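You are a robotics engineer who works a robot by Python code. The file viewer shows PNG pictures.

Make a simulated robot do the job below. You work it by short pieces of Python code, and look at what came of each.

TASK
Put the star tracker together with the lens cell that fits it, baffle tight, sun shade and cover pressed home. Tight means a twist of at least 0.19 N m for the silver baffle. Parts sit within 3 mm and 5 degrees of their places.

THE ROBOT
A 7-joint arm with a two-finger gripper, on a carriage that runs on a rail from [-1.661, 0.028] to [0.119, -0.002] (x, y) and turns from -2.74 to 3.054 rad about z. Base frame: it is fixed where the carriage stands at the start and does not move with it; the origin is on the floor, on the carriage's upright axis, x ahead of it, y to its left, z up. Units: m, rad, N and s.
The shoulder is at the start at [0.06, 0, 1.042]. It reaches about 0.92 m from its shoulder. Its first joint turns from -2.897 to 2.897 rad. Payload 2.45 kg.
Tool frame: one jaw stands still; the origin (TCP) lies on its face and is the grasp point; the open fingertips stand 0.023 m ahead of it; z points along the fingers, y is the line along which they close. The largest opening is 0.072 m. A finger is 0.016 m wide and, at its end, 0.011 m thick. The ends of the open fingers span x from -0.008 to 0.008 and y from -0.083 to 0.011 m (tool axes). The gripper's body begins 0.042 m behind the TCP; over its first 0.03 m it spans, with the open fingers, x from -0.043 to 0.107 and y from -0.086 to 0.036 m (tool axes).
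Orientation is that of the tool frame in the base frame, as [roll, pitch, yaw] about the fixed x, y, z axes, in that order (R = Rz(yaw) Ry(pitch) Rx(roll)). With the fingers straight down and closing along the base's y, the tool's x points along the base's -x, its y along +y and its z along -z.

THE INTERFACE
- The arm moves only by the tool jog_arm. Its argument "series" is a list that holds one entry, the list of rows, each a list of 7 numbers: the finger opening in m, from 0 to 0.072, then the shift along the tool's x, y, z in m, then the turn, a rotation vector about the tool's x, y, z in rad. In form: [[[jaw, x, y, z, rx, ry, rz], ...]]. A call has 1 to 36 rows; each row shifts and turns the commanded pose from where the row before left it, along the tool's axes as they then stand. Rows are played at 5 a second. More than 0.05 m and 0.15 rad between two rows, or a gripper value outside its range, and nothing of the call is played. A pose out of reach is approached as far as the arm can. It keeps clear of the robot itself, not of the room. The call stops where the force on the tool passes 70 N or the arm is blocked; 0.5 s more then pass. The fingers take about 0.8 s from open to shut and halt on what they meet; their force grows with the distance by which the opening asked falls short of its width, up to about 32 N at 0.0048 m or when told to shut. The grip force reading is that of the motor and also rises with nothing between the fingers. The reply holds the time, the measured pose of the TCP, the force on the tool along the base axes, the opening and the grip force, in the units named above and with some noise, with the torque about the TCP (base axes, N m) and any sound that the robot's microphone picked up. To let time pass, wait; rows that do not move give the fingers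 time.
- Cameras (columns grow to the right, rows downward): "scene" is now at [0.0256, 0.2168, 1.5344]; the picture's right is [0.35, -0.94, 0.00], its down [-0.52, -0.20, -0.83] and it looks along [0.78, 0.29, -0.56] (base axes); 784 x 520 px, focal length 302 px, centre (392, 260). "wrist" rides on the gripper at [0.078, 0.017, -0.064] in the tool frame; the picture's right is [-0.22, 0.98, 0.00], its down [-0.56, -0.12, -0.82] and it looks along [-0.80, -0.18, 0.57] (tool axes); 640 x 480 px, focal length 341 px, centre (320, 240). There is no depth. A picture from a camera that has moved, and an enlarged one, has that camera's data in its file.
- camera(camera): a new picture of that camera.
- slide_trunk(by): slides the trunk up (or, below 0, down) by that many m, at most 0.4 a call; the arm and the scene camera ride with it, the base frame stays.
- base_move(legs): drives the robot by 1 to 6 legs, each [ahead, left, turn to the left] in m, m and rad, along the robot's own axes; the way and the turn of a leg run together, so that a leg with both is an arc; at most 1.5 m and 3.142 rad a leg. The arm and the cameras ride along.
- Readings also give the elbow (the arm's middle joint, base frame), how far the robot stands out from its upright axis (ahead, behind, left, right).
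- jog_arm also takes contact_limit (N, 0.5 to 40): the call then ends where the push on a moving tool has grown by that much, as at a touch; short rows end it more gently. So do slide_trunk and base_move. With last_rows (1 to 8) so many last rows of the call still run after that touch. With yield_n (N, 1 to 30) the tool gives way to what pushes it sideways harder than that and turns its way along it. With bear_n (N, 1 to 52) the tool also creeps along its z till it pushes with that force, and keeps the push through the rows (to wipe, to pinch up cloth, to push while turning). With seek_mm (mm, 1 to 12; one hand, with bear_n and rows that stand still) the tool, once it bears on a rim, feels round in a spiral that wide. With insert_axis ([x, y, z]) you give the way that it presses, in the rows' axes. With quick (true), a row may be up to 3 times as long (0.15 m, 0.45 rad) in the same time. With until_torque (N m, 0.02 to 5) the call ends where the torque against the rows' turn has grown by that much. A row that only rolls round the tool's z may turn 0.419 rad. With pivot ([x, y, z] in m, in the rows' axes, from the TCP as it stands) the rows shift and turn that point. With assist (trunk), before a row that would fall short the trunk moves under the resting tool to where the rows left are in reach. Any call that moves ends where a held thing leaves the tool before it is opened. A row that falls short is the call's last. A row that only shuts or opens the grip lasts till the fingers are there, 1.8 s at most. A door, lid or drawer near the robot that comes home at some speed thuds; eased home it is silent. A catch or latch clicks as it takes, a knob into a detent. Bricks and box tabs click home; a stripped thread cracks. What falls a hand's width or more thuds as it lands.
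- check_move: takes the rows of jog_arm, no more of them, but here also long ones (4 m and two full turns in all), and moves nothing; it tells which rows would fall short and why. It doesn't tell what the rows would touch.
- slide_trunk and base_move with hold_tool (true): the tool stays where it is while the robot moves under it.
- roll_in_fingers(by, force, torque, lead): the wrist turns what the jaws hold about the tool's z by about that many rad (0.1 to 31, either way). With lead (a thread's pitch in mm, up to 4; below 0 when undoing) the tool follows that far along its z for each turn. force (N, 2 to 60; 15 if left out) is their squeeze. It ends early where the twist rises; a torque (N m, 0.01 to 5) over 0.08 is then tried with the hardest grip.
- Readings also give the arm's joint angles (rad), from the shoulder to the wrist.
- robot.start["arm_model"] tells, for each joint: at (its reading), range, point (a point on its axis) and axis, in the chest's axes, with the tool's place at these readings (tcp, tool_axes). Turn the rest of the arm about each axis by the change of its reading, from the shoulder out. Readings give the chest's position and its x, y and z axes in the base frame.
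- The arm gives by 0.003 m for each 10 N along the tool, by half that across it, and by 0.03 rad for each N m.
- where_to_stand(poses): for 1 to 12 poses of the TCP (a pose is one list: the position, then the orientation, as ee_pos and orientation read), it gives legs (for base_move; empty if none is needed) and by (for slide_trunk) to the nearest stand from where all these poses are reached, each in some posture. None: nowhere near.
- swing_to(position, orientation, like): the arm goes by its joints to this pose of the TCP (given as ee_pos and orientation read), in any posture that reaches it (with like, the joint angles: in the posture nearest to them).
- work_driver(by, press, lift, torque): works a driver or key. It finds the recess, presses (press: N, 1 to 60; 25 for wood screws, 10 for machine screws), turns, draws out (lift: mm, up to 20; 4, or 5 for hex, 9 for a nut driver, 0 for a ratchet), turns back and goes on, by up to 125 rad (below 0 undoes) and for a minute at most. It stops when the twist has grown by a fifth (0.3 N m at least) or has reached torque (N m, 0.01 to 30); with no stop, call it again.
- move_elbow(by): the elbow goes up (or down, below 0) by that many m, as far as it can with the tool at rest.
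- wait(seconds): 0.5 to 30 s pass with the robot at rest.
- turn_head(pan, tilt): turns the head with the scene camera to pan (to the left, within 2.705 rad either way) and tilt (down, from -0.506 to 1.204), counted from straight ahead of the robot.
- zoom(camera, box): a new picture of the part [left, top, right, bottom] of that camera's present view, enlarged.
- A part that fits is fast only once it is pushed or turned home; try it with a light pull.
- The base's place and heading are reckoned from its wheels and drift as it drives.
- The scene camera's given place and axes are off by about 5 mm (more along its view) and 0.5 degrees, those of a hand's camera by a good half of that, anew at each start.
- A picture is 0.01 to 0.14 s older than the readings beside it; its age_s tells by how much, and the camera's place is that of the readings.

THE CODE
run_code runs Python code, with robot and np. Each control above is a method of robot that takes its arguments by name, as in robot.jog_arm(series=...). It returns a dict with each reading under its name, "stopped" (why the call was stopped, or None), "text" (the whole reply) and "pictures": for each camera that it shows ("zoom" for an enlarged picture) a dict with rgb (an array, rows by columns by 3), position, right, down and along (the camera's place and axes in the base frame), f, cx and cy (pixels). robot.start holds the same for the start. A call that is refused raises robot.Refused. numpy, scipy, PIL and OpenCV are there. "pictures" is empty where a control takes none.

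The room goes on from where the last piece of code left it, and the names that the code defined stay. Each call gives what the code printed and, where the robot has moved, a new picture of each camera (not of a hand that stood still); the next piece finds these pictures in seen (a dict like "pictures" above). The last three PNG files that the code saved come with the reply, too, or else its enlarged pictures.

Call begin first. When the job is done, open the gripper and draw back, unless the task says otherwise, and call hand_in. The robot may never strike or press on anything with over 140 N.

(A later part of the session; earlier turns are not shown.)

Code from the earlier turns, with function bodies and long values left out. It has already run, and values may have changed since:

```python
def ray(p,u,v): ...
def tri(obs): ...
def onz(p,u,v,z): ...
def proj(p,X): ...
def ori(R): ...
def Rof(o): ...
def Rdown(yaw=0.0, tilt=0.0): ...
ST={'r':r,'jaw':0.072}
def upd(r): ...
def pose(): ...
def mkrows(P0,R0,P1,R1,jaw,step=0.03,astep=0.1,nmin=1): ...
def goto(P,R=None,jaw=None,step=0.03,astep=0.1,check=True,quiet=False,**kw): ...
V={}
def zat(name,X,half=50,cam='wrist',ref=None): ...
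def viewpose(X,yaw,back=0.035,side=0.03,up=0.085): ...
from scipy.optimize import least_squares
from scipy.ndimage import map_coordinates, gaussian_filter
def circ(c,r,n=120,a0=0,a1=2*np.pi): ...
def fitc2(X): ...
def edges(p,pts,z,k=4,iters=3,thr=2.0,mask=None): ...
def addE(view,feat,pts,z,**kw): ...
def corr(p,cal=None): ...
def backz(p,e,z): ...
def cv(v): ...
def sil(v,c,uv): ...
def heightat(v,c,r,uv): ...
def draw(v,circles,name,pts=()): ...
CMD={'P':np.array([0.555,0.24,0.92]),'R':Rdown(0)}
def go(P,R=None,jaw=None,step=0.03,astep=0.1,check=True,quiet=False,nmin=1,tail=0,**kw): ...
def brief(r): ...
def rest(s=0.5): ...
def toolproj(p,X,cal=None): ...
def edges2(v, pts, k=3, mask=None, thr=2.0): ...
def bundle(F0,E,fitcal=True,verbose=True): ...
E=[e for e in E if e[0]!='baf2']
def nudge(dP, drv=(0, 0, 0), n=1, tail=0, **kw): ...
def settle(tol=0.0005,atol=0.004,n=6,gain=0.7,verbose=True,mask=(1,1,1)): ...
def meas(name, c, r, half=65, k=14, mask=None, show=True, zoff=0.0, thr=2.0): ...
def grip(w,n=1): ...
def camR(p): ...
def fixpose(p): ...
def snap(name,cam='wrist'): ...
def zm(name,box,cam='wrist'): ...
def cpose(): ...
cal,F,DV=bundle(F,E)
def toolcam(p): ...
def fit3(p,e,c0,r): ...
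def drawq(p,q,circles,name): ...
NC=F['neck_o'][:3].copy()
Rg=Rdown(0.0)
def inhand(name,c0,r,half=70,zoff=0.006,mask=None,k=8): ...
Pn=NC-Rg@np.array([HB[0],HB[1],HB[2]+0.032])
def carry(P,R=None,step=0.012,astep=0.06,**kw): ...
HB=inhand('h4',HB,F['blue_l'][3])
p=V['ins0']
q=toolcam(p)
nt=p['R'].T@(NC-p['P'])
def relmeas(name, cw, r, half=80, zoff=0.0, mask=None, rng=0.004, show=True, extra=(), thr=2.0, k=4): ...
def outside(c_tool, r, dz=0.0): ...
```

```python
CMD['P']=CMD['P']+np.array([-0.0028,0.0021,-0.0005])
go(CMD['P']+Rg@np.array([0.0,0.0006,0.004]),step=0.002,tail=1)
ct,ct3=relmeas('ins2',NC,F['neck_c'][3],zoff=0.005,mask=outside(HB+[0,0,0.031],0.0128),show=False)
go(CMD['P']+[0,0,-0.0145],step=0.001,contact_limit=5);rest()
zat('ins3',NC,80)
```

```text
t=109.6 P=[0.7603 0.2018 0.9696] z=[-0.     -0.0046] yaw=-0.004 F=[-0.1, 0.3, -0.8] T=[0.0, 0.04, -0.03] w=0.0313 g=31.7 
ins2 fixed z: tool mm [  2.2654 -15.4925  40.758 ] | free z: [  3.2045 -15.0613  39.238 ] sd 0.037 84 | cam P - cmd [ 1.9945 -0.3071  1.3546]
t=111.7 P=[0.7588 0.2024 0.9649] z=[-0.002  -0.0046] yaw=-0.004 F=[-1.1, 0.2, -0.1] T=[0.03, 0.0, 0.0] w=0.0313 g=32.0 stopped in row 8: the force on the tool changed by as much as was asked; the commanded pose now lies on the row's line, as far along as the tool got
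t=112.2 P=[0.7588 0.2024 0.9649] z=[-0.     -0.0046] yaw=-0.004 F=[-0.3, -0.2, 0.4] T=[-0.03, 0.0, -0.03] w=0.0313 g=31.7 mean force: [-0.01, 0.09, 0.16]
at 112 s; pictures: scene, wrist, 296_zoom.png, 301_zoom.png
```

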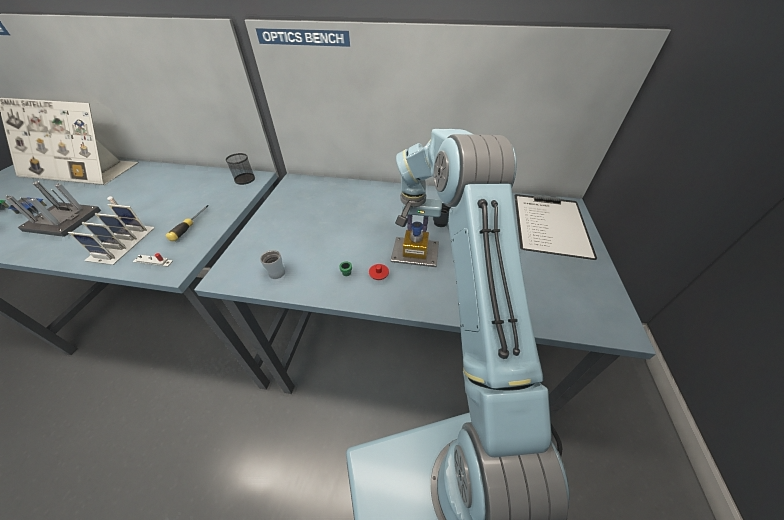

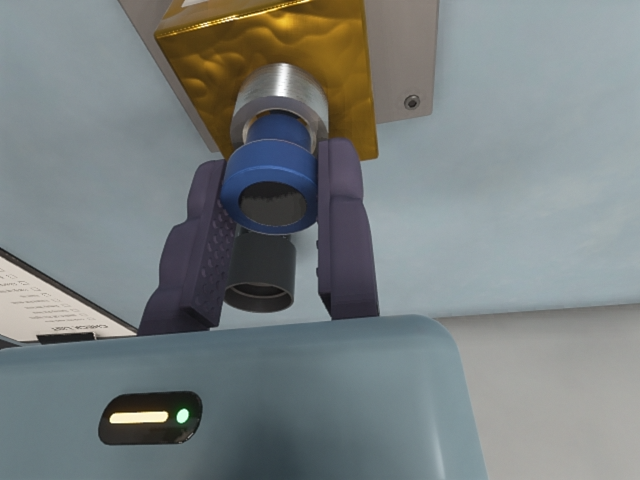

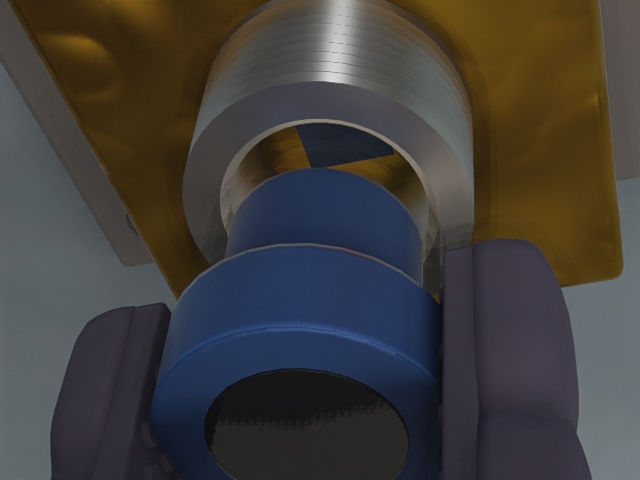

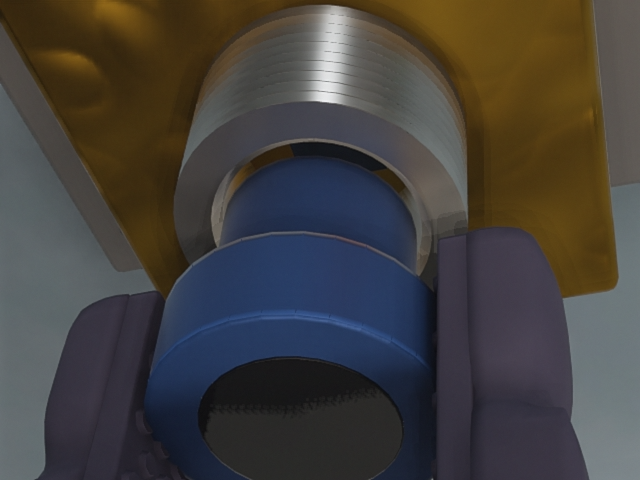

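```python
go(CMD['P']+Rg@np.array([0.0018,0.0,-0.001]),step=0.002,tail=1)
ct,ct3=relmeas('ins4',NC,F['neck_c'][3],zoff=0.0,mask=outside(HB+[0,0,0.031],0.0128),show=False)
go([CMD['P'][0],CMD['P'][1],0.9545],step=0.001,contact_limit=6);rest()
zat('ins5',NC,80)
```

```text
t=112.9 P=[0.7579 0.2028 0.966 ] z=[-0.     -0.0046] yaw=-0.004 F=[0.0, -0.6, 0.0] T=[0.0, 0.0, 0.0] w=0.0313 g=31.9 
ins4 fixed z: tool mm [ -0.7266 -16.3651  38.0306] | free z: [ -1.9472 -16.8989  40.1754] sd 0.072 65 | cam P - cmd [0.8794 0.5527 1.4655]
t=115.5 P=[0.7575 0.2039 0.955 ] z=[-0.002  -0.0046] yaw=-0.004 F=[-0.2, -0.2, -0.5] T=[0.0, 0.02, -0.02] w=0.0313 g=32.1 
t=116.0 P=[0.7576 0.2039 0.9547] z=[-0.     -0.0046] yaw=-0.004 F=[-0.1, -0.3, 0.0] T=[0.01, 0.01, 0.02] w=0.0313 g=31.7 mean force: [0.11, -0.21, -0.6]
at 116 s; pictures: scene, wrist, 306_zoom.png, 311_zoom.png
```

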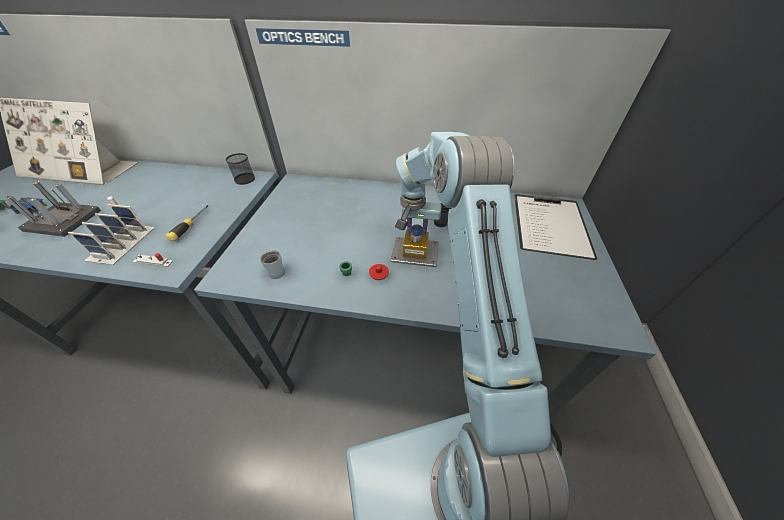

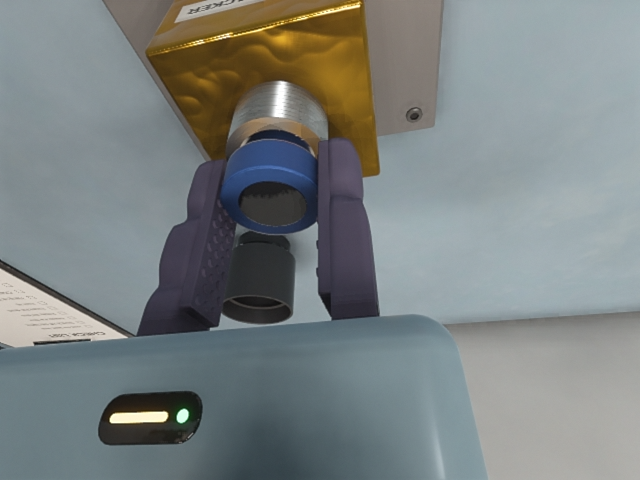

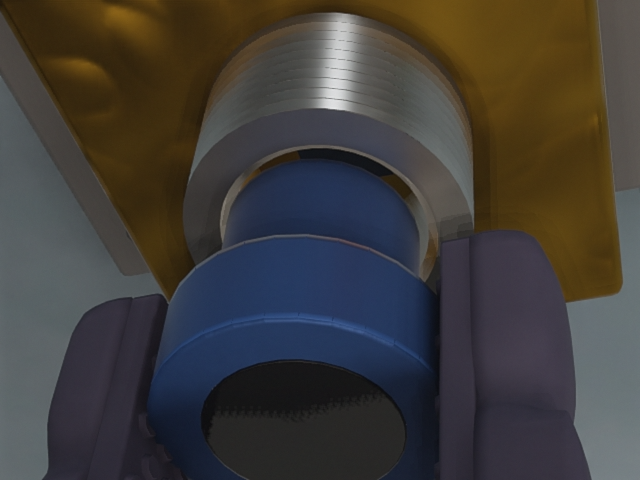

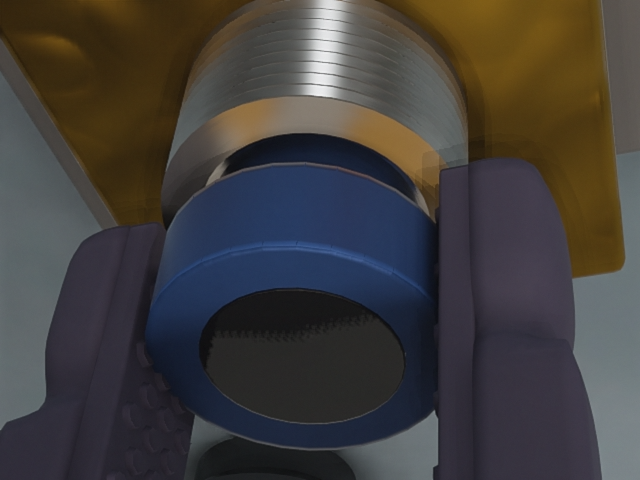

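```python
go([CMD['P'][0],CMD['P'][1],0.949],step=0.001,contact_limit=4);rest()
grip(0.034,3);grip(0.045,2)
go(CMD['P']+Rg[:,1]*0.002+[0,0,0.001],tail=1)
go(CMD['P']+[0,0,0.03],step=0.01,tail=2)
zat('seat0',NC,70)
cw,ct=meas('seat1',NC+[0,0,0.012],F['blue_l'][3])
```

```text
t=117.6 P=[0.7589 0.2031 0.9533] z=[-0.002  -0.0046] yaw=-0.004 F=[0.1, 1.1, -0.2] T=[0.03, -0.03, 0.0] w=0.0313 g=31.5 stopped in row 5: the force on the tool changed by as much as was asked; the commanded pose now lies on the row's line, as far along as the tool got
t=118.1 P=[0.7589 0.2031 0.9533] z=[-0.002  -0.0046] yaw=-0.004 F=[-1.0, 0.0, -0.4] T=[0.01, 0.01, -0.01] w=0.0313 g=32.0 mean force: [0.13, 0.22, 0.19]
t=118.8 P=[0.7589 0.203  0.9533] z=[-0.002  -0.0026] yaw=-0.004 F=[-0.4, 1.8, 0.3] T=[0.04, 0.03, 0.0] w=0.034 g=0.5 mean force: [-0.06, 1.01, -0.03]
t=119.6 P=[0.7589 0.2031 0.9533] z=[-0.002  -0.0026] yaw=-0.004 F=[-0.1, 1.0, -0.1] T=[0.03, -0.01, 0.0] w=0.0448 g=0.0 mean force: [-0.16, 1.52, 0.02]
t=120.3 P=[0.7585 0.2044 0.9532] z=[-0.002  -0.0026] yaw=-0.004 F=[0.2, 0.5, 0.6] T=[-0.03, -0.01, -0.01] w=0.0448 g=0.1 
t=121.6 P=[0.7575 0.2039 0.9823] z=[-0.002  -0.0026] yaw=-0.004 F=[0.9, -0.5, 0.6] T=[0.0, -0.01, 0.0] w=0.0448 g=0.0 mean force: [0.21, 0.66, 0.25]
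seat1 centre [0.7568 0.1857 0.9414] dia 22.35 n 160 in tool mm [  0.2886 -17.5242  42.8856]
at 122 s; pictures: scene, wrist, seat1.png
```

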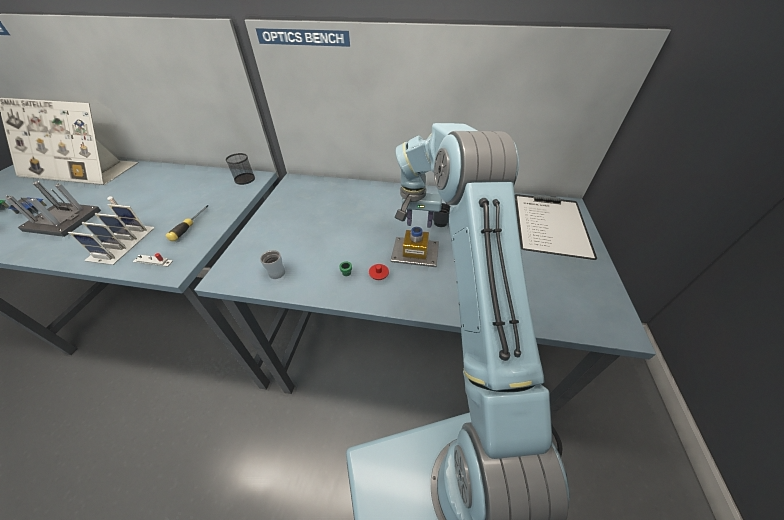

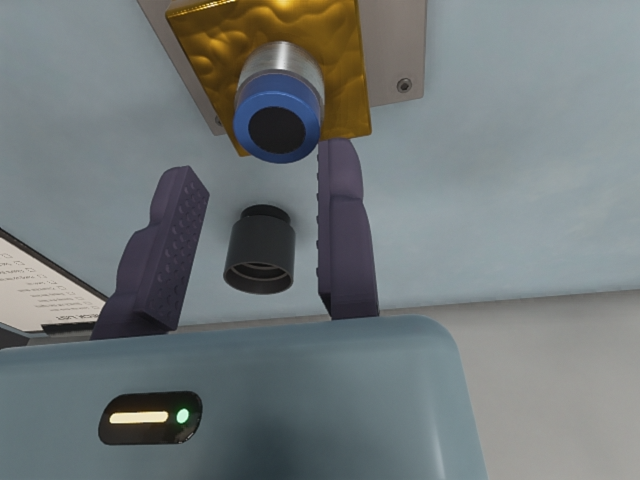

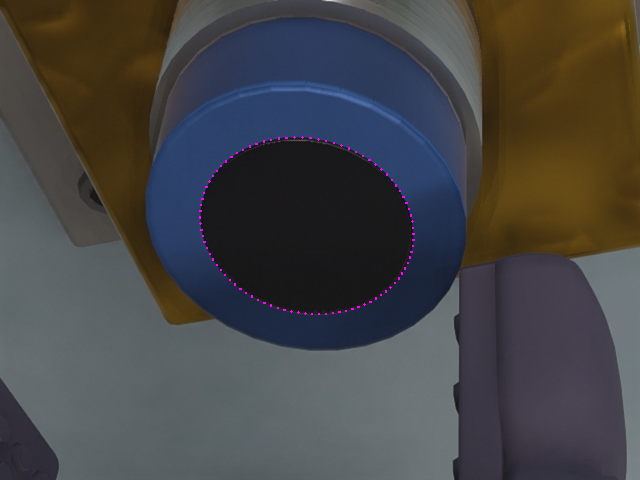

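```python
go([0.66,0.225,0.985],jaw=0.072)
go([0.655,0.235,0.93],tail=2)
zat('seat2',NC,45)
zm('sc2',[385,205,465,270],'scene')
go([0.655,0.235,1.0])
```

```text
t=122.9 P=[0.661  0.2231 0.9868] z=[-0.     -0.0026] yaw=-0.007 F=[0.1, -0.7, 0.5] T=[0.03, 0.01, -0.01] w=0.072 g=0.0 
t=124.0 P=[0.6568 0.2348 0.9296] z=[-0.002  -0.0026] yaw=-0.005 F=[0.2, 0.2, -0.1] T=[-0.02, 0.02, 0.01] w=0.072 g=0.1 mean force: [-0.1, 0.29, -0.39]
t=125.1 P=[0.6564 0.2346 0.9988] z=[-0.     -0.0026] yaw=-0.005 F=[0.1, -0.4, -0.6] T=[0.0, 0.01, -0.01] w=0.072 g=0.0
at 125 s; pictures: scene, wrist, 332_zoom.png, 333_zoom.png
```

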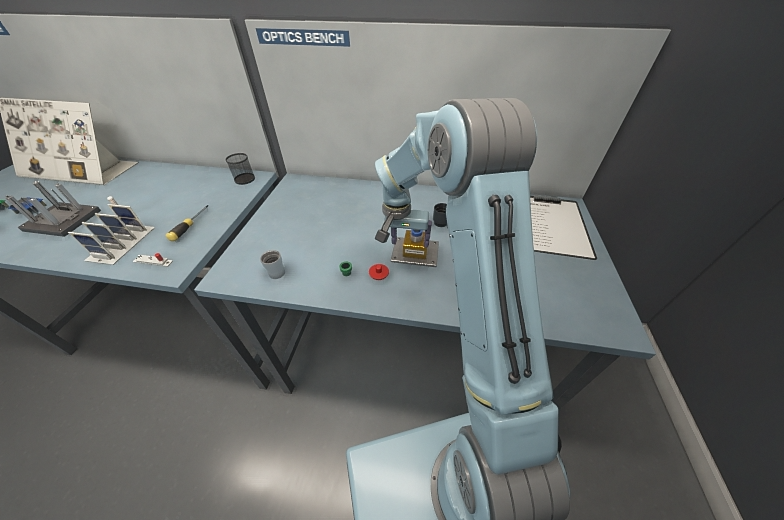

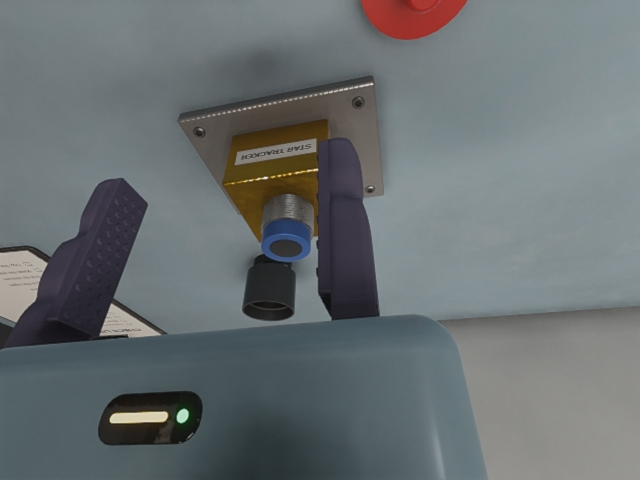

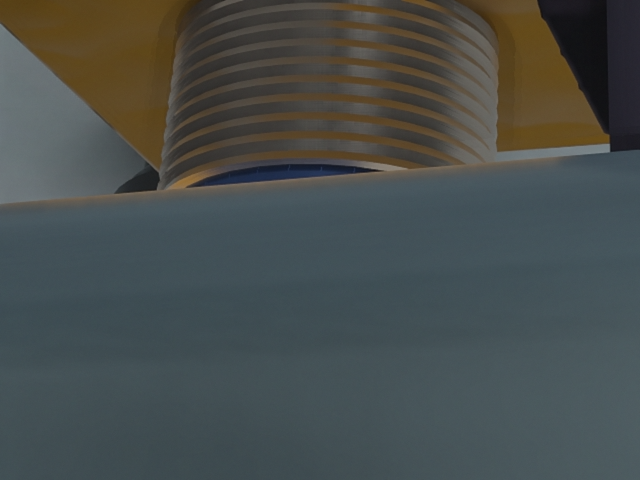

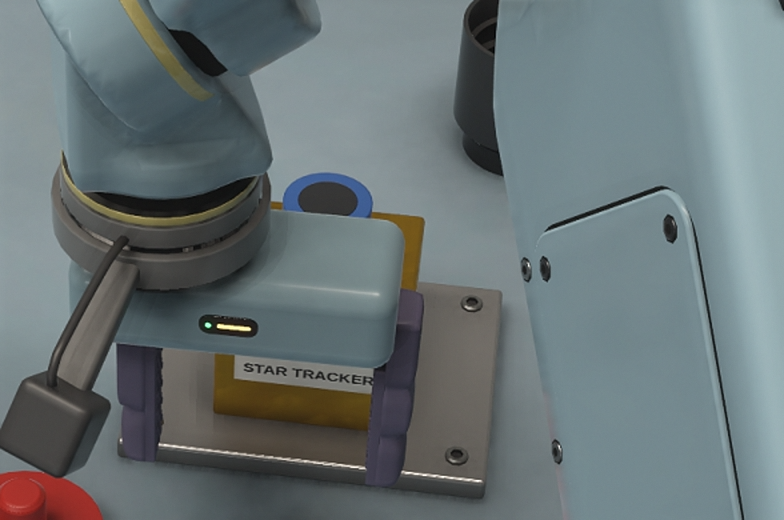

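```python
print(ST['r']['joint angles'])
BF=F['baf_o'][:3].copy();RB=0.0267
Rg=Rdown(1.7)
go([0.58,0.40,1.0],Rdown(0.9))
Pg=BF+Rg[:,1]*(RB+0.008);Pg[2]=0.965
go(Pg,Rg,tail=2);print(ST['r']['joint angles'])
zat('baf3',BF-[0,0,0.005],95)
p=V['baf3'];print((p['P']-CMD['P'])*1e3)
draw('baf3',[(BF,RB)],'a.png')
```

```text
[0.075, 0.59, 0.126, 1.674, -0.372, 1.035, 0.22]
t=127.3 P=[0.5821 0.3992 1.0004] z=[ 0.0001 -0.004 ] yaw=0.895 F=[0.2, 0.0, 0.0] T=[0.03, 0.01, 0.0] w=0.072 g=0.0 
t=129.4 P=[0.576  0.5793 0.963 ] z=[ 0.0004 -0.008 ] yaw=1.699 F=[0.1, 0.6, -1.0] T=[-0.01, -0.01, 0.02] w=0.072 g=0.0 mean force: [-0.19, 0.1, 0.32]
[-0.386, 1.079, 0.428, 0.841, -0.845, 1.534, -1.03]
[ 1.3482  0.3235 -0.6141]
at 129 s; pictures: scene, wrist, a.png
```

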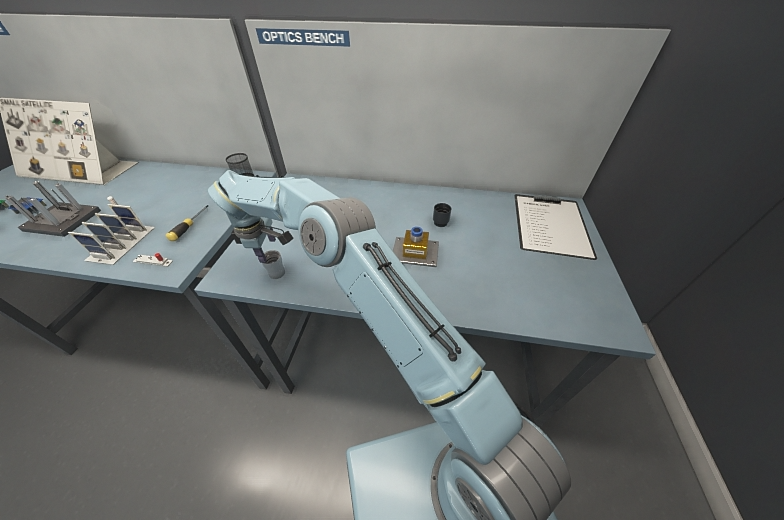

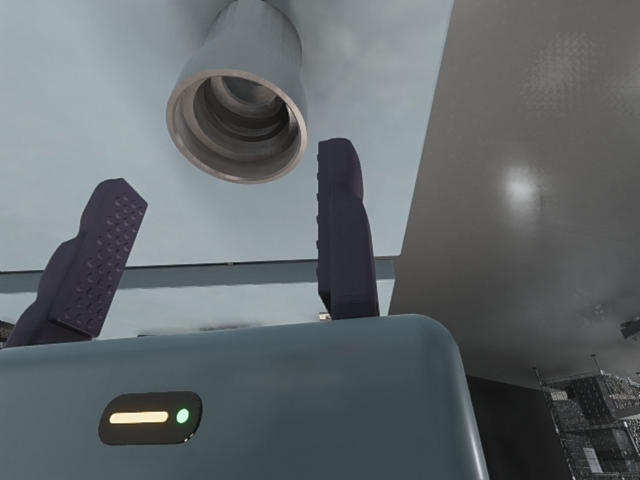

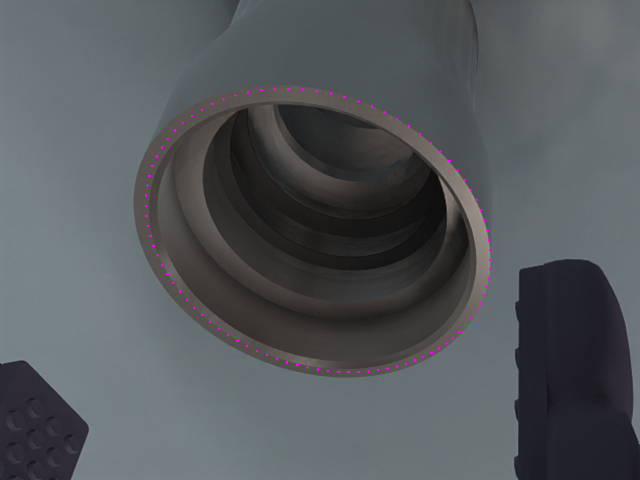

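```python
e,c2,r2=edges(cv('baf3'),[(134,205),(491,258),(285,85),(345,377)],BF[2]);print(c2,r2*2e3,len(e));E.append(('baf3','baf_o',e))
Pg=np.r_[c2,0]+Rg[:,1]*(0.0275+0.006);Pg[2]=0.93
go(Pg,step=0.01,tail=2,contact_limit=6)
zat('baf4',BF,100)
draw('baf4',[(np.r_[c2,BF[2]],r2)],'a.png')
```

```text
[0.6106 0.5841] 55.33454858055416 160
t=131.4 P=[0.5799 0.5801 0.93  ] z=[-0.0001 -0.004 ] yaw=1.697 F=[-0.6, -0.2, -0.3] T=[0.01, 0.01, 0.0] w=0.072 g=0.1 mean force: [-0.23, 0.25, -0.33]
at 131 s; pictures: scene, wrist, a.png
```

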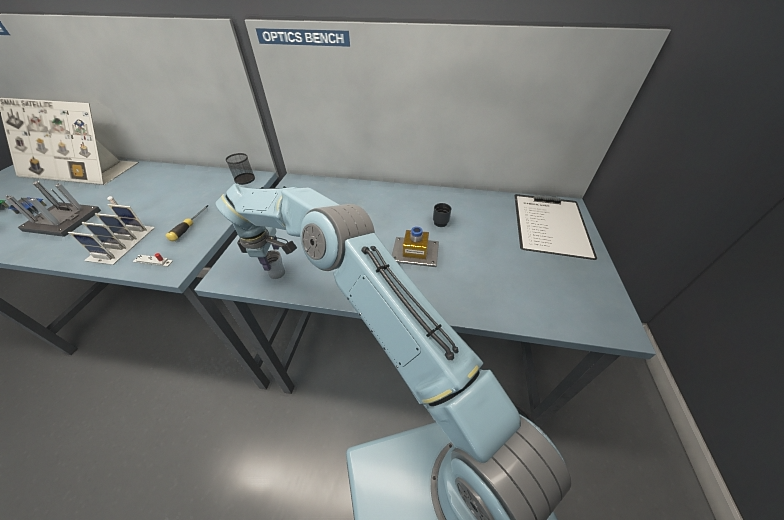

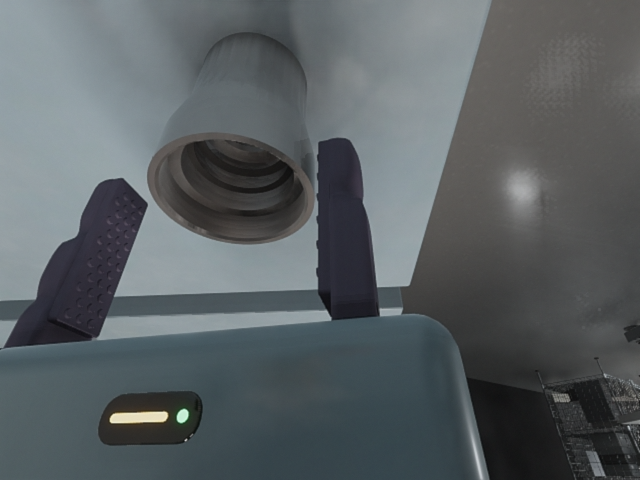

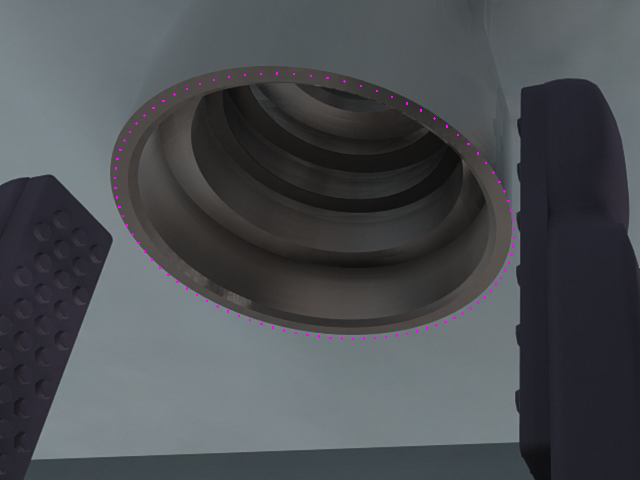

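```python
e,c2,r2=edges(cv('baf4'),[(110,172),(513,235),(275,66),(350,334)],BF[2]);print(c2,r2*2e3,len(e));E.append(('baf4','baf_o',e))
cal,F,DV=bundle(F,E,fitcal=False)
BF=F['baf_o'][:3].copy();RB=F['baf_o'][3]
q=toolcam(V['baf4']);c,sd=fit3(q,e,[0,-0.032,0.011],RB);print(c*1e3,sd)
print('profile',[sil('baf4_full',F['baf_o'],p) for p in [(147,178),(160,135),(175,110),(188,92),(200,70),(306,85),(305,110),(311,150)]])
```

```text
[0.6108 0.583 ] 55.209783680196274 156
cal [0. 0. 0. 0. 0. 0.] cost 70.80175196248794
sd [0.003 0.003 0.003 0.006 0.006 0.006]
neck_o [0.7571 0.188  0.9294] dia 36.34 sd mm [0.2527 0.2173 0.3685 0.0374]
neck_c [0.7571 0.188  0.9295] dia 27.18 sd mm [0.2528 0.2181 0.3693 0.0309]
blue_l [0.618  0.0886 0.8814] dia 22.17 sd mm [0.2657 0.1559 0.2888 0.028 ]
green_l [0.6393 0.3806 0.8822] dia 24.93 sd mm [0.331  0.2215 0.3701 0.0318]
baf_o [0.6103 0.5836 0.9186] dia 55.11 sd mm [0.2446 0.2547 0.3309 0.0677]
cov_o [0.6507 0.2854 0.8623] dia 59.42 sd mm [0.3508 0.2304 0.3818 0.0616]
[  0.3441 -30.5114  10.3697] 0.06403957891223494
profile [(np.float64(27.58), np.float64(0.924)), (np.float64(28.8), np.float64(0.9054)), (np.float64(27.53), np.float64(0.8903)), (np.float64(25.78), np.float64(0.8768)), (np.float64(24.63), np.float64(0.8594)), (np.float64(22.26), np.float64(0.8445)), (np.float64(22.3), np.float64(0.8643)), (np.float64(25.35), np.float64(0.8914))]
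at 131 s; pictures: none, as the robot has not moved
```

```python
go(CMD['P']+[0,0,-0.0185],step=0.006,contact_limit=6)
go(CMD['P']-Rg[:,1]*0.002,step=0.001,tail=2)
grip(0.06,2);grip(0.0,4)
snap('baf5')
carry(CMD['P']+[0,0,0.008],step=0.004,tail=2)
rest(2)
snap('baf6')
p=zm('baf7',[100,30,420,330])
```

```text
t=132.6 P=[0.5794 0.5795 0.9119] z=[-0.0001 -0.004 ] yaw=1.697 F=[-0.1, 0.1, -0.8] T=[0.02, 0.01, 0.0] w=0.072 g=0.1 
t=133.6 P=[0.5827 0.5809 0.91  ] z=[-0.0001 -0.004 ] yaw=1.697 F=[-0.8, -0.5, 1.3] T=[-0.01, -0.01, 0.01] w=0.072 g=0.1 mean force: [-0.17, 0.41, 0.49]
t=134.4 P=[0.5827 0.5809 0.91  ] z=[-0.0001 -0.004 ] yaw=1.697 F=[0.3, -0.8, -0.1] T=[0.03, -0.01, -0.01] w=0.06 g=0.0 mean force: [0.12, -0.03, 0.05]
t=135.8 P=[0.583  0.5809 0.9102] z=[-0.0001 -0.004 ] yaw=1.697 F=[0.6, 0.9, 0.6] T=[0.01, 0.01, -0.01] w=0.0543 g=31.2 mean force: [0.06, 0.15, -0.07]
t=136.9 P=[0.5822 0.5807 0.9197] z=[-0.0001 -0.004 ] yaw=1.697 F=[0.8, 0.6, -1.8] T=[-0.01, 0.0, 0.0] w=0.0543 g=31.7 mean force: [0.23, 0.15, -1.53]
t=138.9 P=[0.5823 0.5807 0.9197] z=[-0.0001 -0.004 ] yaw=1.697 F=[-1.2, 0.3, -1.1] T=[-0.01, 0.03, -0.01] w=0.0543 g=31.2 mean force: [-0.06, -0.02, -1.38]
at 139 s; pictures: scene, wrist, 360_zoom.png
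```

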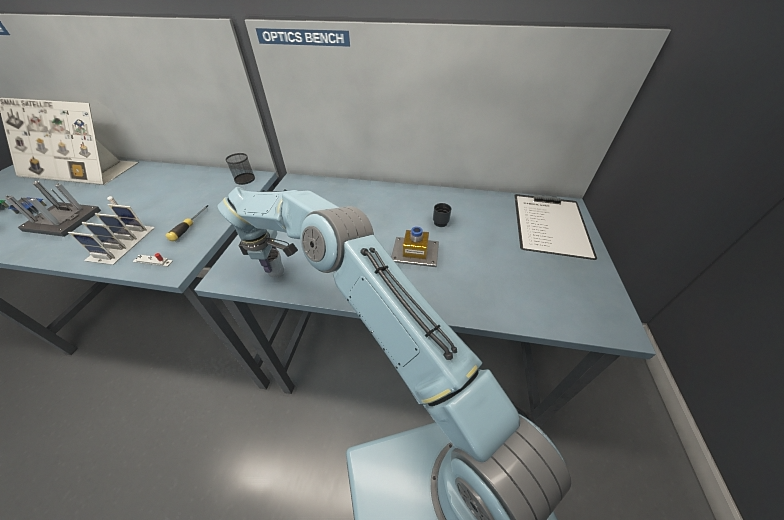

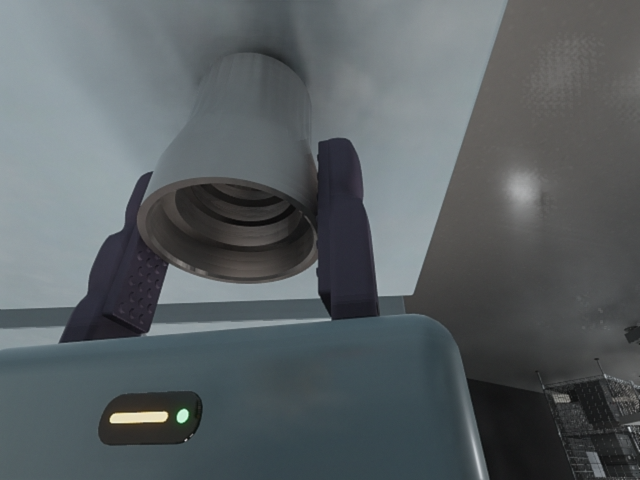

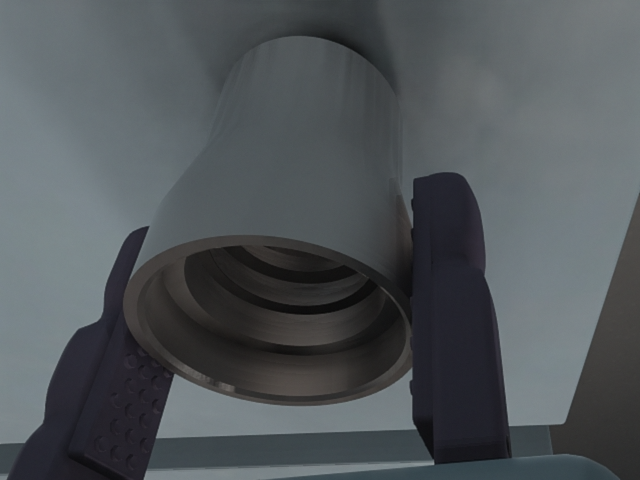

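```python
p=zm('baf8',[110,130,350,310]);q=toolcam(p)
sc=640/240
pts=[((u-110)*sc,(v-130)*sc) for u,v in [(138,218),(222,177),(248,283),(300,206),(170,262)]]
e,c2,r2=edges(q,pts,-0.008,k=6,mask=lambda u,v:u<545)
HT,sd=fit3(q,e,[*c2,-0.008],RB);print('top',HT*1e3,sd,len(e))
drawq(p,q,[(HT,RB)],'a.png')
p=zm('baf9',[180,30,340,150]);q=toolcam(p)
HF=HT+[0,0,0.069]
e,c2,r2=edges(q,proj(q,circ(HF,0.0233,8)),HF[2],k=8,mask=lambda u,v:v<250 and 60<u<540)
print('foot',c2*1e3,r2*2e3,len(e))
drawq(p,q,[(HF,0.0233),(np.r_[c2,HF[2]],r2)],'b.png')
```

```text
top [  1.7687 -26.4028  -9.0109] 0.09219604090316472 101
foot [ -1.4398 -27.0498] 51.486878218210315 42
at 139 s; pictures: a.png, b.png
```

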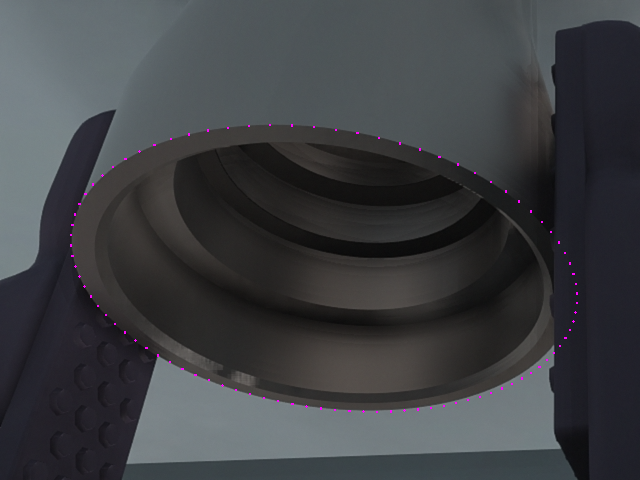

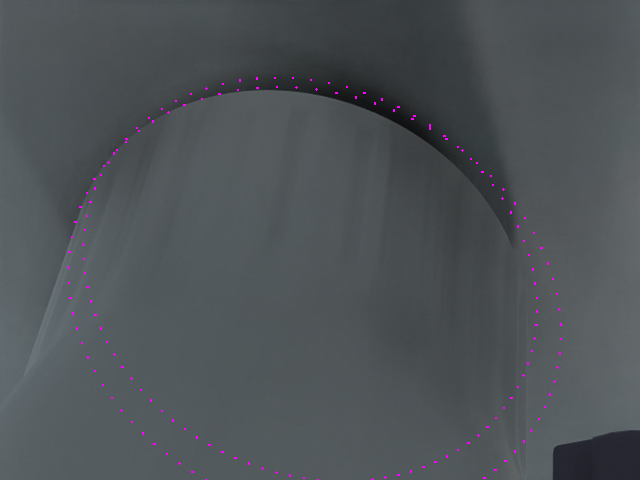

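```python
q=toolcam(V['baf9'])
ef,c2,r2=edges(q,[(85,195),(150,122),(270,90),(400,118),(470,177),(514,248)],HF[2],k=4,mask=lambda u,v:v<245)
print('foot',c2*1e3,r2*2e3,len(ef))
q8=toolcam(V['baf8']);et,_,_=edges(q8,proj(q8,circ(HT,RB,8)),HT[2],k=4,mask=lambda u,v:u<545)
def planeres(q,e,c,n,r):
    d=np.array(q['along'])+np.outer((e[:,0]-q['cx'])/q['f'],q['right'])+np.outer((e[:,1]-q['cy'])/q['f'],q['down'])
    o=q['position'];X=o+d*(((c-o)@n)/(d@n))[:,None];return np.linalg.norm(X-c,axis=1)-r
def res(x):
    n=np.array([x[3],x[4],1]);n/=np.linalg.norm(n)
    return np.r_[planeres(q8,et,x[:3],n,RB),planeres(q,ef,x[:3]+n*x[6],n,x[5]),(x[6]-0.069)*0.3]*1e4
s=least_squares(res,[*HT,0,0,0.0233,0.069],x_scale=1e-3,loss='cauchy');print(s.x*1e3,np.std(s.fun))
n=np.array([s.x[3],s.x[4],1]);n/=np.linalg.norm(n);HT=s.x[:3];HF=HT+n*s.x[6];HN=n;RF=s.x[5];print(HT,HF)
drawq(V['baf9'],q,[(HF,RF)],'b.png')
```

```text
foot [  0.698 -27.842] 47.10168980517694 61
[  0.9302 -27.1745  -8.1296  -4.0849 -11.1565  23.5538  68.0961] 0.4999935863655826
[ 0.0009 -0.0272 -0.0081] [ 0.0007 -0.0279  0.06  ]
at 139 s; pictures: b.png
```

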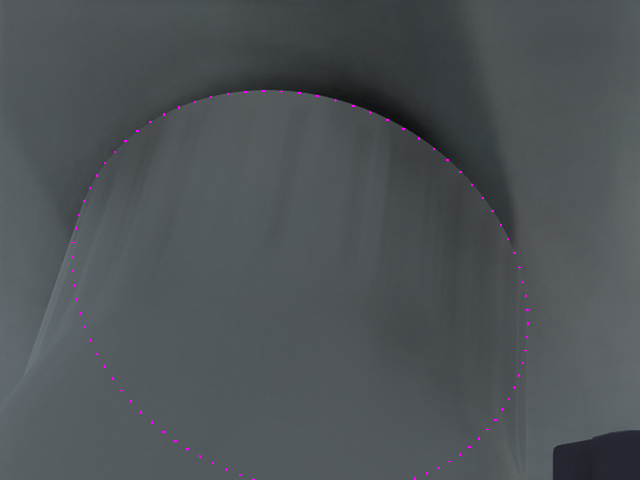

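```python
Rs=Rdown(2.5)
LC=NC+[0,0,0.012]
Pb=LC-Rs@HF
print(Pb)
carry(CMD['P']+[0.0,-0.01,0.04])
carry([0.60,0.50,1.025])
carry(Pb+[-0.04,0.08,0.03],Rs,step=0.015)
carry(Pb+[0,0,0.018],Rs,tail=2);print(ST['r']['joint angles'])
zat('bi0',LC,70)
p=V['bi0'];print((p['P']-CMD['P'])*1e3,p['R'][:,2])
draw('bi0',[(LC,0.0166),(NC,F['neck_o'][3]),(p['P']+p['R']@HF,RF)],'a.png')
```

```text
[0.7398 0.166  1.0014]
t=140.2 P=[0.5817 0.5696 0.9581] z=[-0.0001 -0.004 ] yaw=1.697 F=[0.6, -0.2, -1.2] T=[0.03, 0.05, 0.0] w=0.0543 g=31.2 
t=142.4 P=[0.6017 0.5007 1.0248] z=[-0.0021 -0.0043] yaw=1.697 F=[0.2, -0.1, -1.0] T=[0.01, 0.02, 0.02] w=0.0543 g=31.5 
t=146.6 P=[0.7012 0.2468 1.0318] z=[-0.0012 -0.0049] yaw=2.498 F=[0.4, 0.1, -0.4] T=[-0.06, -0.01, 0.0] w=0.0543 g=31.6 
t=149.0 P=[0.7407 0.1646 1.0189] z=[-0.0012 -0.0049] yaw=2.498 F=[-0.7, 0.3, 0.2] T=[-0.03, 0.01, -0.01] w=0.0543 g=31.2 mean force: [0.1, 0.16, -1.45]
[0.511, 0.773, 0.632, 1.395, -0.852, 1.332, -2.279]
[ 0.7134  1.2803 -0.1746] [-0.0016 -0.0038 -1.    ]
at 149 s; pictures: scene, wrist, a.png
```

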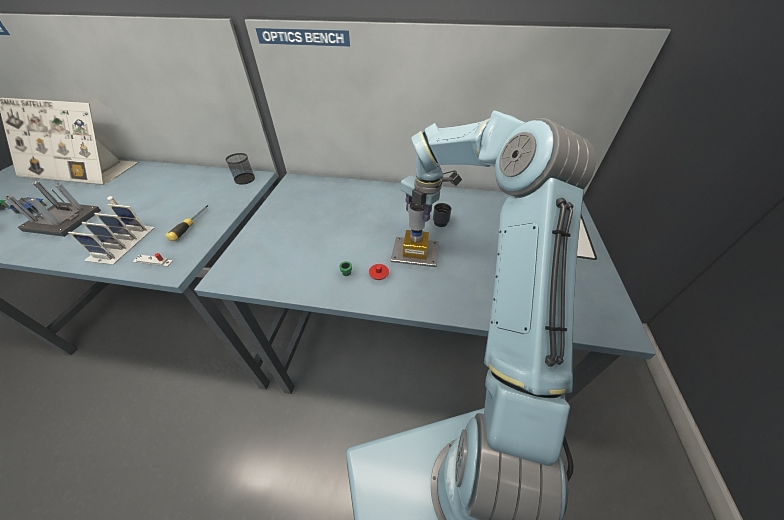

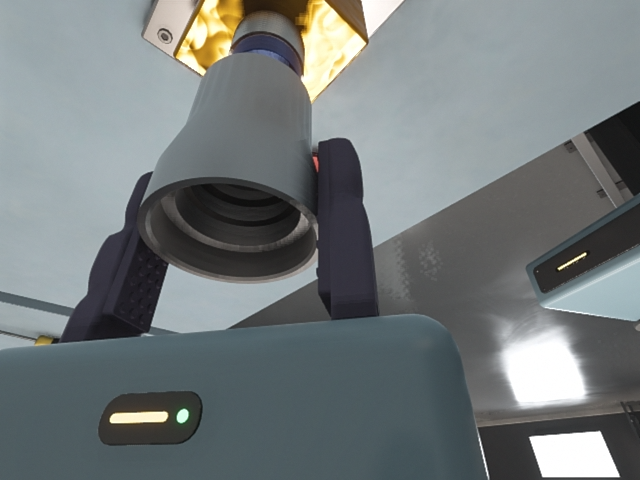

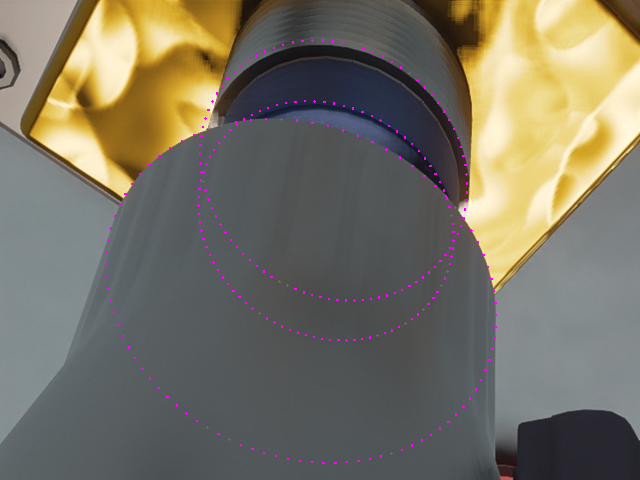

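```python
def neckrel(name):
    ct,ct3=relmeas(name,NC,F['neck_o'][3],half=60,zoff=0.006,mask=outside(HF,RF+0.0008),rng=0.003,extra=[(HF,RF)],k=3)
    p=V[name];d=p['R']@(ct-HF);print('neck - foot, base mm',d*1e3);return d
d=neckrel('bi1')
go(CMD['P']+[d[0],d[1],-0.010],step=0.004,tail=2)
d=neckrel('bi2')
zm('sc3',[385,195,455,265],'scene')
```

```text
bi1 fixed z: tool mm [  0.0809 -26.602   89.6816] | free z: [ -0.1323 -26.7893  90.2437] sd 0.035 71 | cam P - cmd [ 0.7134  1.2803 -0.1746]
neck - foot, base mm [ -1.305   -0.8335 -29.715 ]
t=150.0 P=[0.7397 0.1647 1.009 ] z=[-0.0012 -0.0049] yaw=2.496 F=[-0.9, 0.4, -1.1] T=[-0.03, 0.02, 0.02] w=0.0543 g=31.4 mean force: [-0.23, 0.02, -0.94]
bi2 fixed z: tool mm [ -0.0808 -28.9361  80.0566] | free z: [  0.0033 -28.9355  79.8367] sd 0.028 46 | cam P - cmd [ 1.1623 -0.8331  0.1603]
neck - foot, base mm [  0.0261   1.1779 -20.0988]
at 150 s; pictures: scene, wrist, bi1.png, bi2.png
```

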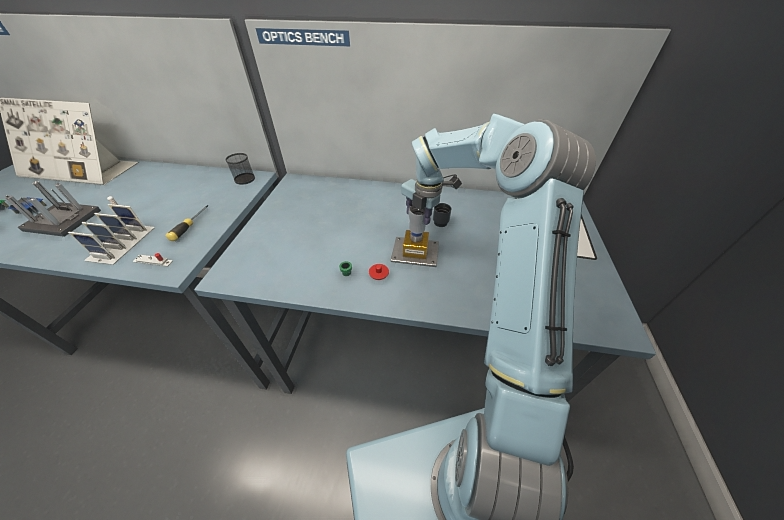

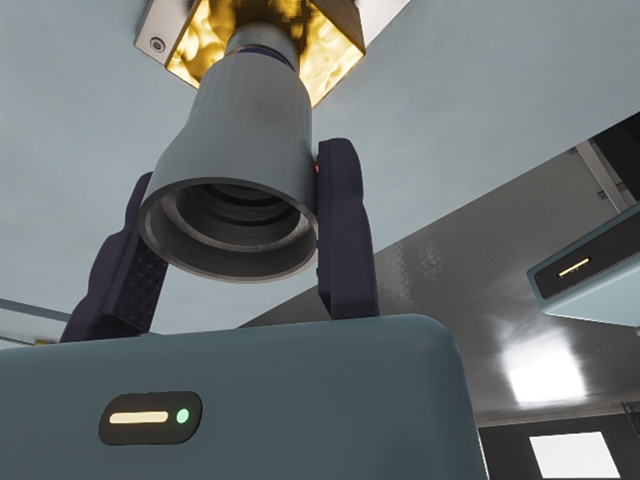

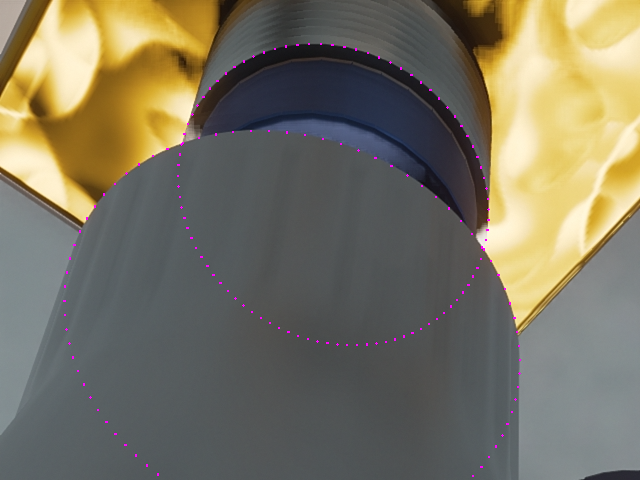

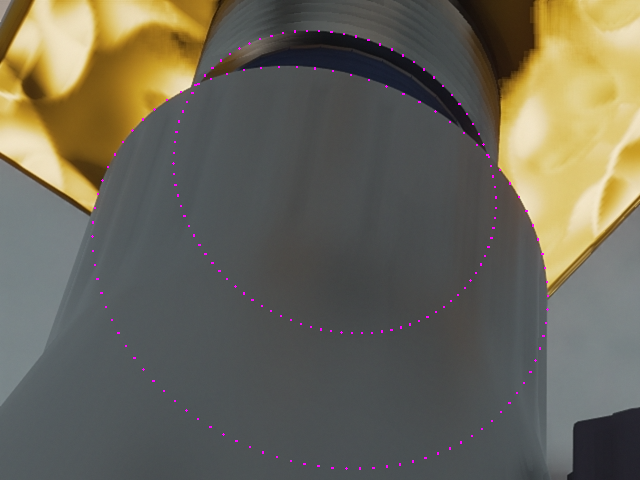

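```python
go(CMD['P']+[0,0.0007,-0.005],step=0.003,tail=1)
go(CMD['P']+[0,0,-0.034],step=0.001,contact_limit=5);rest()
P,R=cpose();print('foot',P+R@HF,'neck',NC,CMD['P'])
zm('sc4',[385,195,455,265],'scene')
zm('bi3',[170,0,370,150])
```

```text
t=150.7 P=[0.7417 0.1655 1.0038] z=[-0.0012 -0.0049] yaw=2.498 F=[0.0, -0.2, -1.1] T=[-0.02, 0.04, 0.0] w=0.0543 g=30.7 
t=155.9 P=[0.7397 0.1675 0.9853] z=[-0.0012 -0.0049] yaw=2.498 F=[1.0, 0.1, -0.1] T=[-0.02, 0.03, 0.01] w=0.0539 g=31.6 stopped in row 23: the force on the tool changed by as much as was asked; the commanded pose now lies on the row's line, as far along as the tool got
t=156.4 P=[0.7397 0.1675 0.9853] z=[-0.0012 -0.0049] yaw=2.498 F=[0.3, 0.1, -0.3] T=[-0.01, 0.06, -0.01] w=0.0539 g=30.9 mean force: [-0.06, 0.69, 0.41]
foot [0.7563 0.188  0.9249] neck [0.7571 0.188  0.9294] [0.7385 0.1659 0.9853]
at 156 s; pictures: scene, wrist, 389_zoom.png, 390_zoom.png
```

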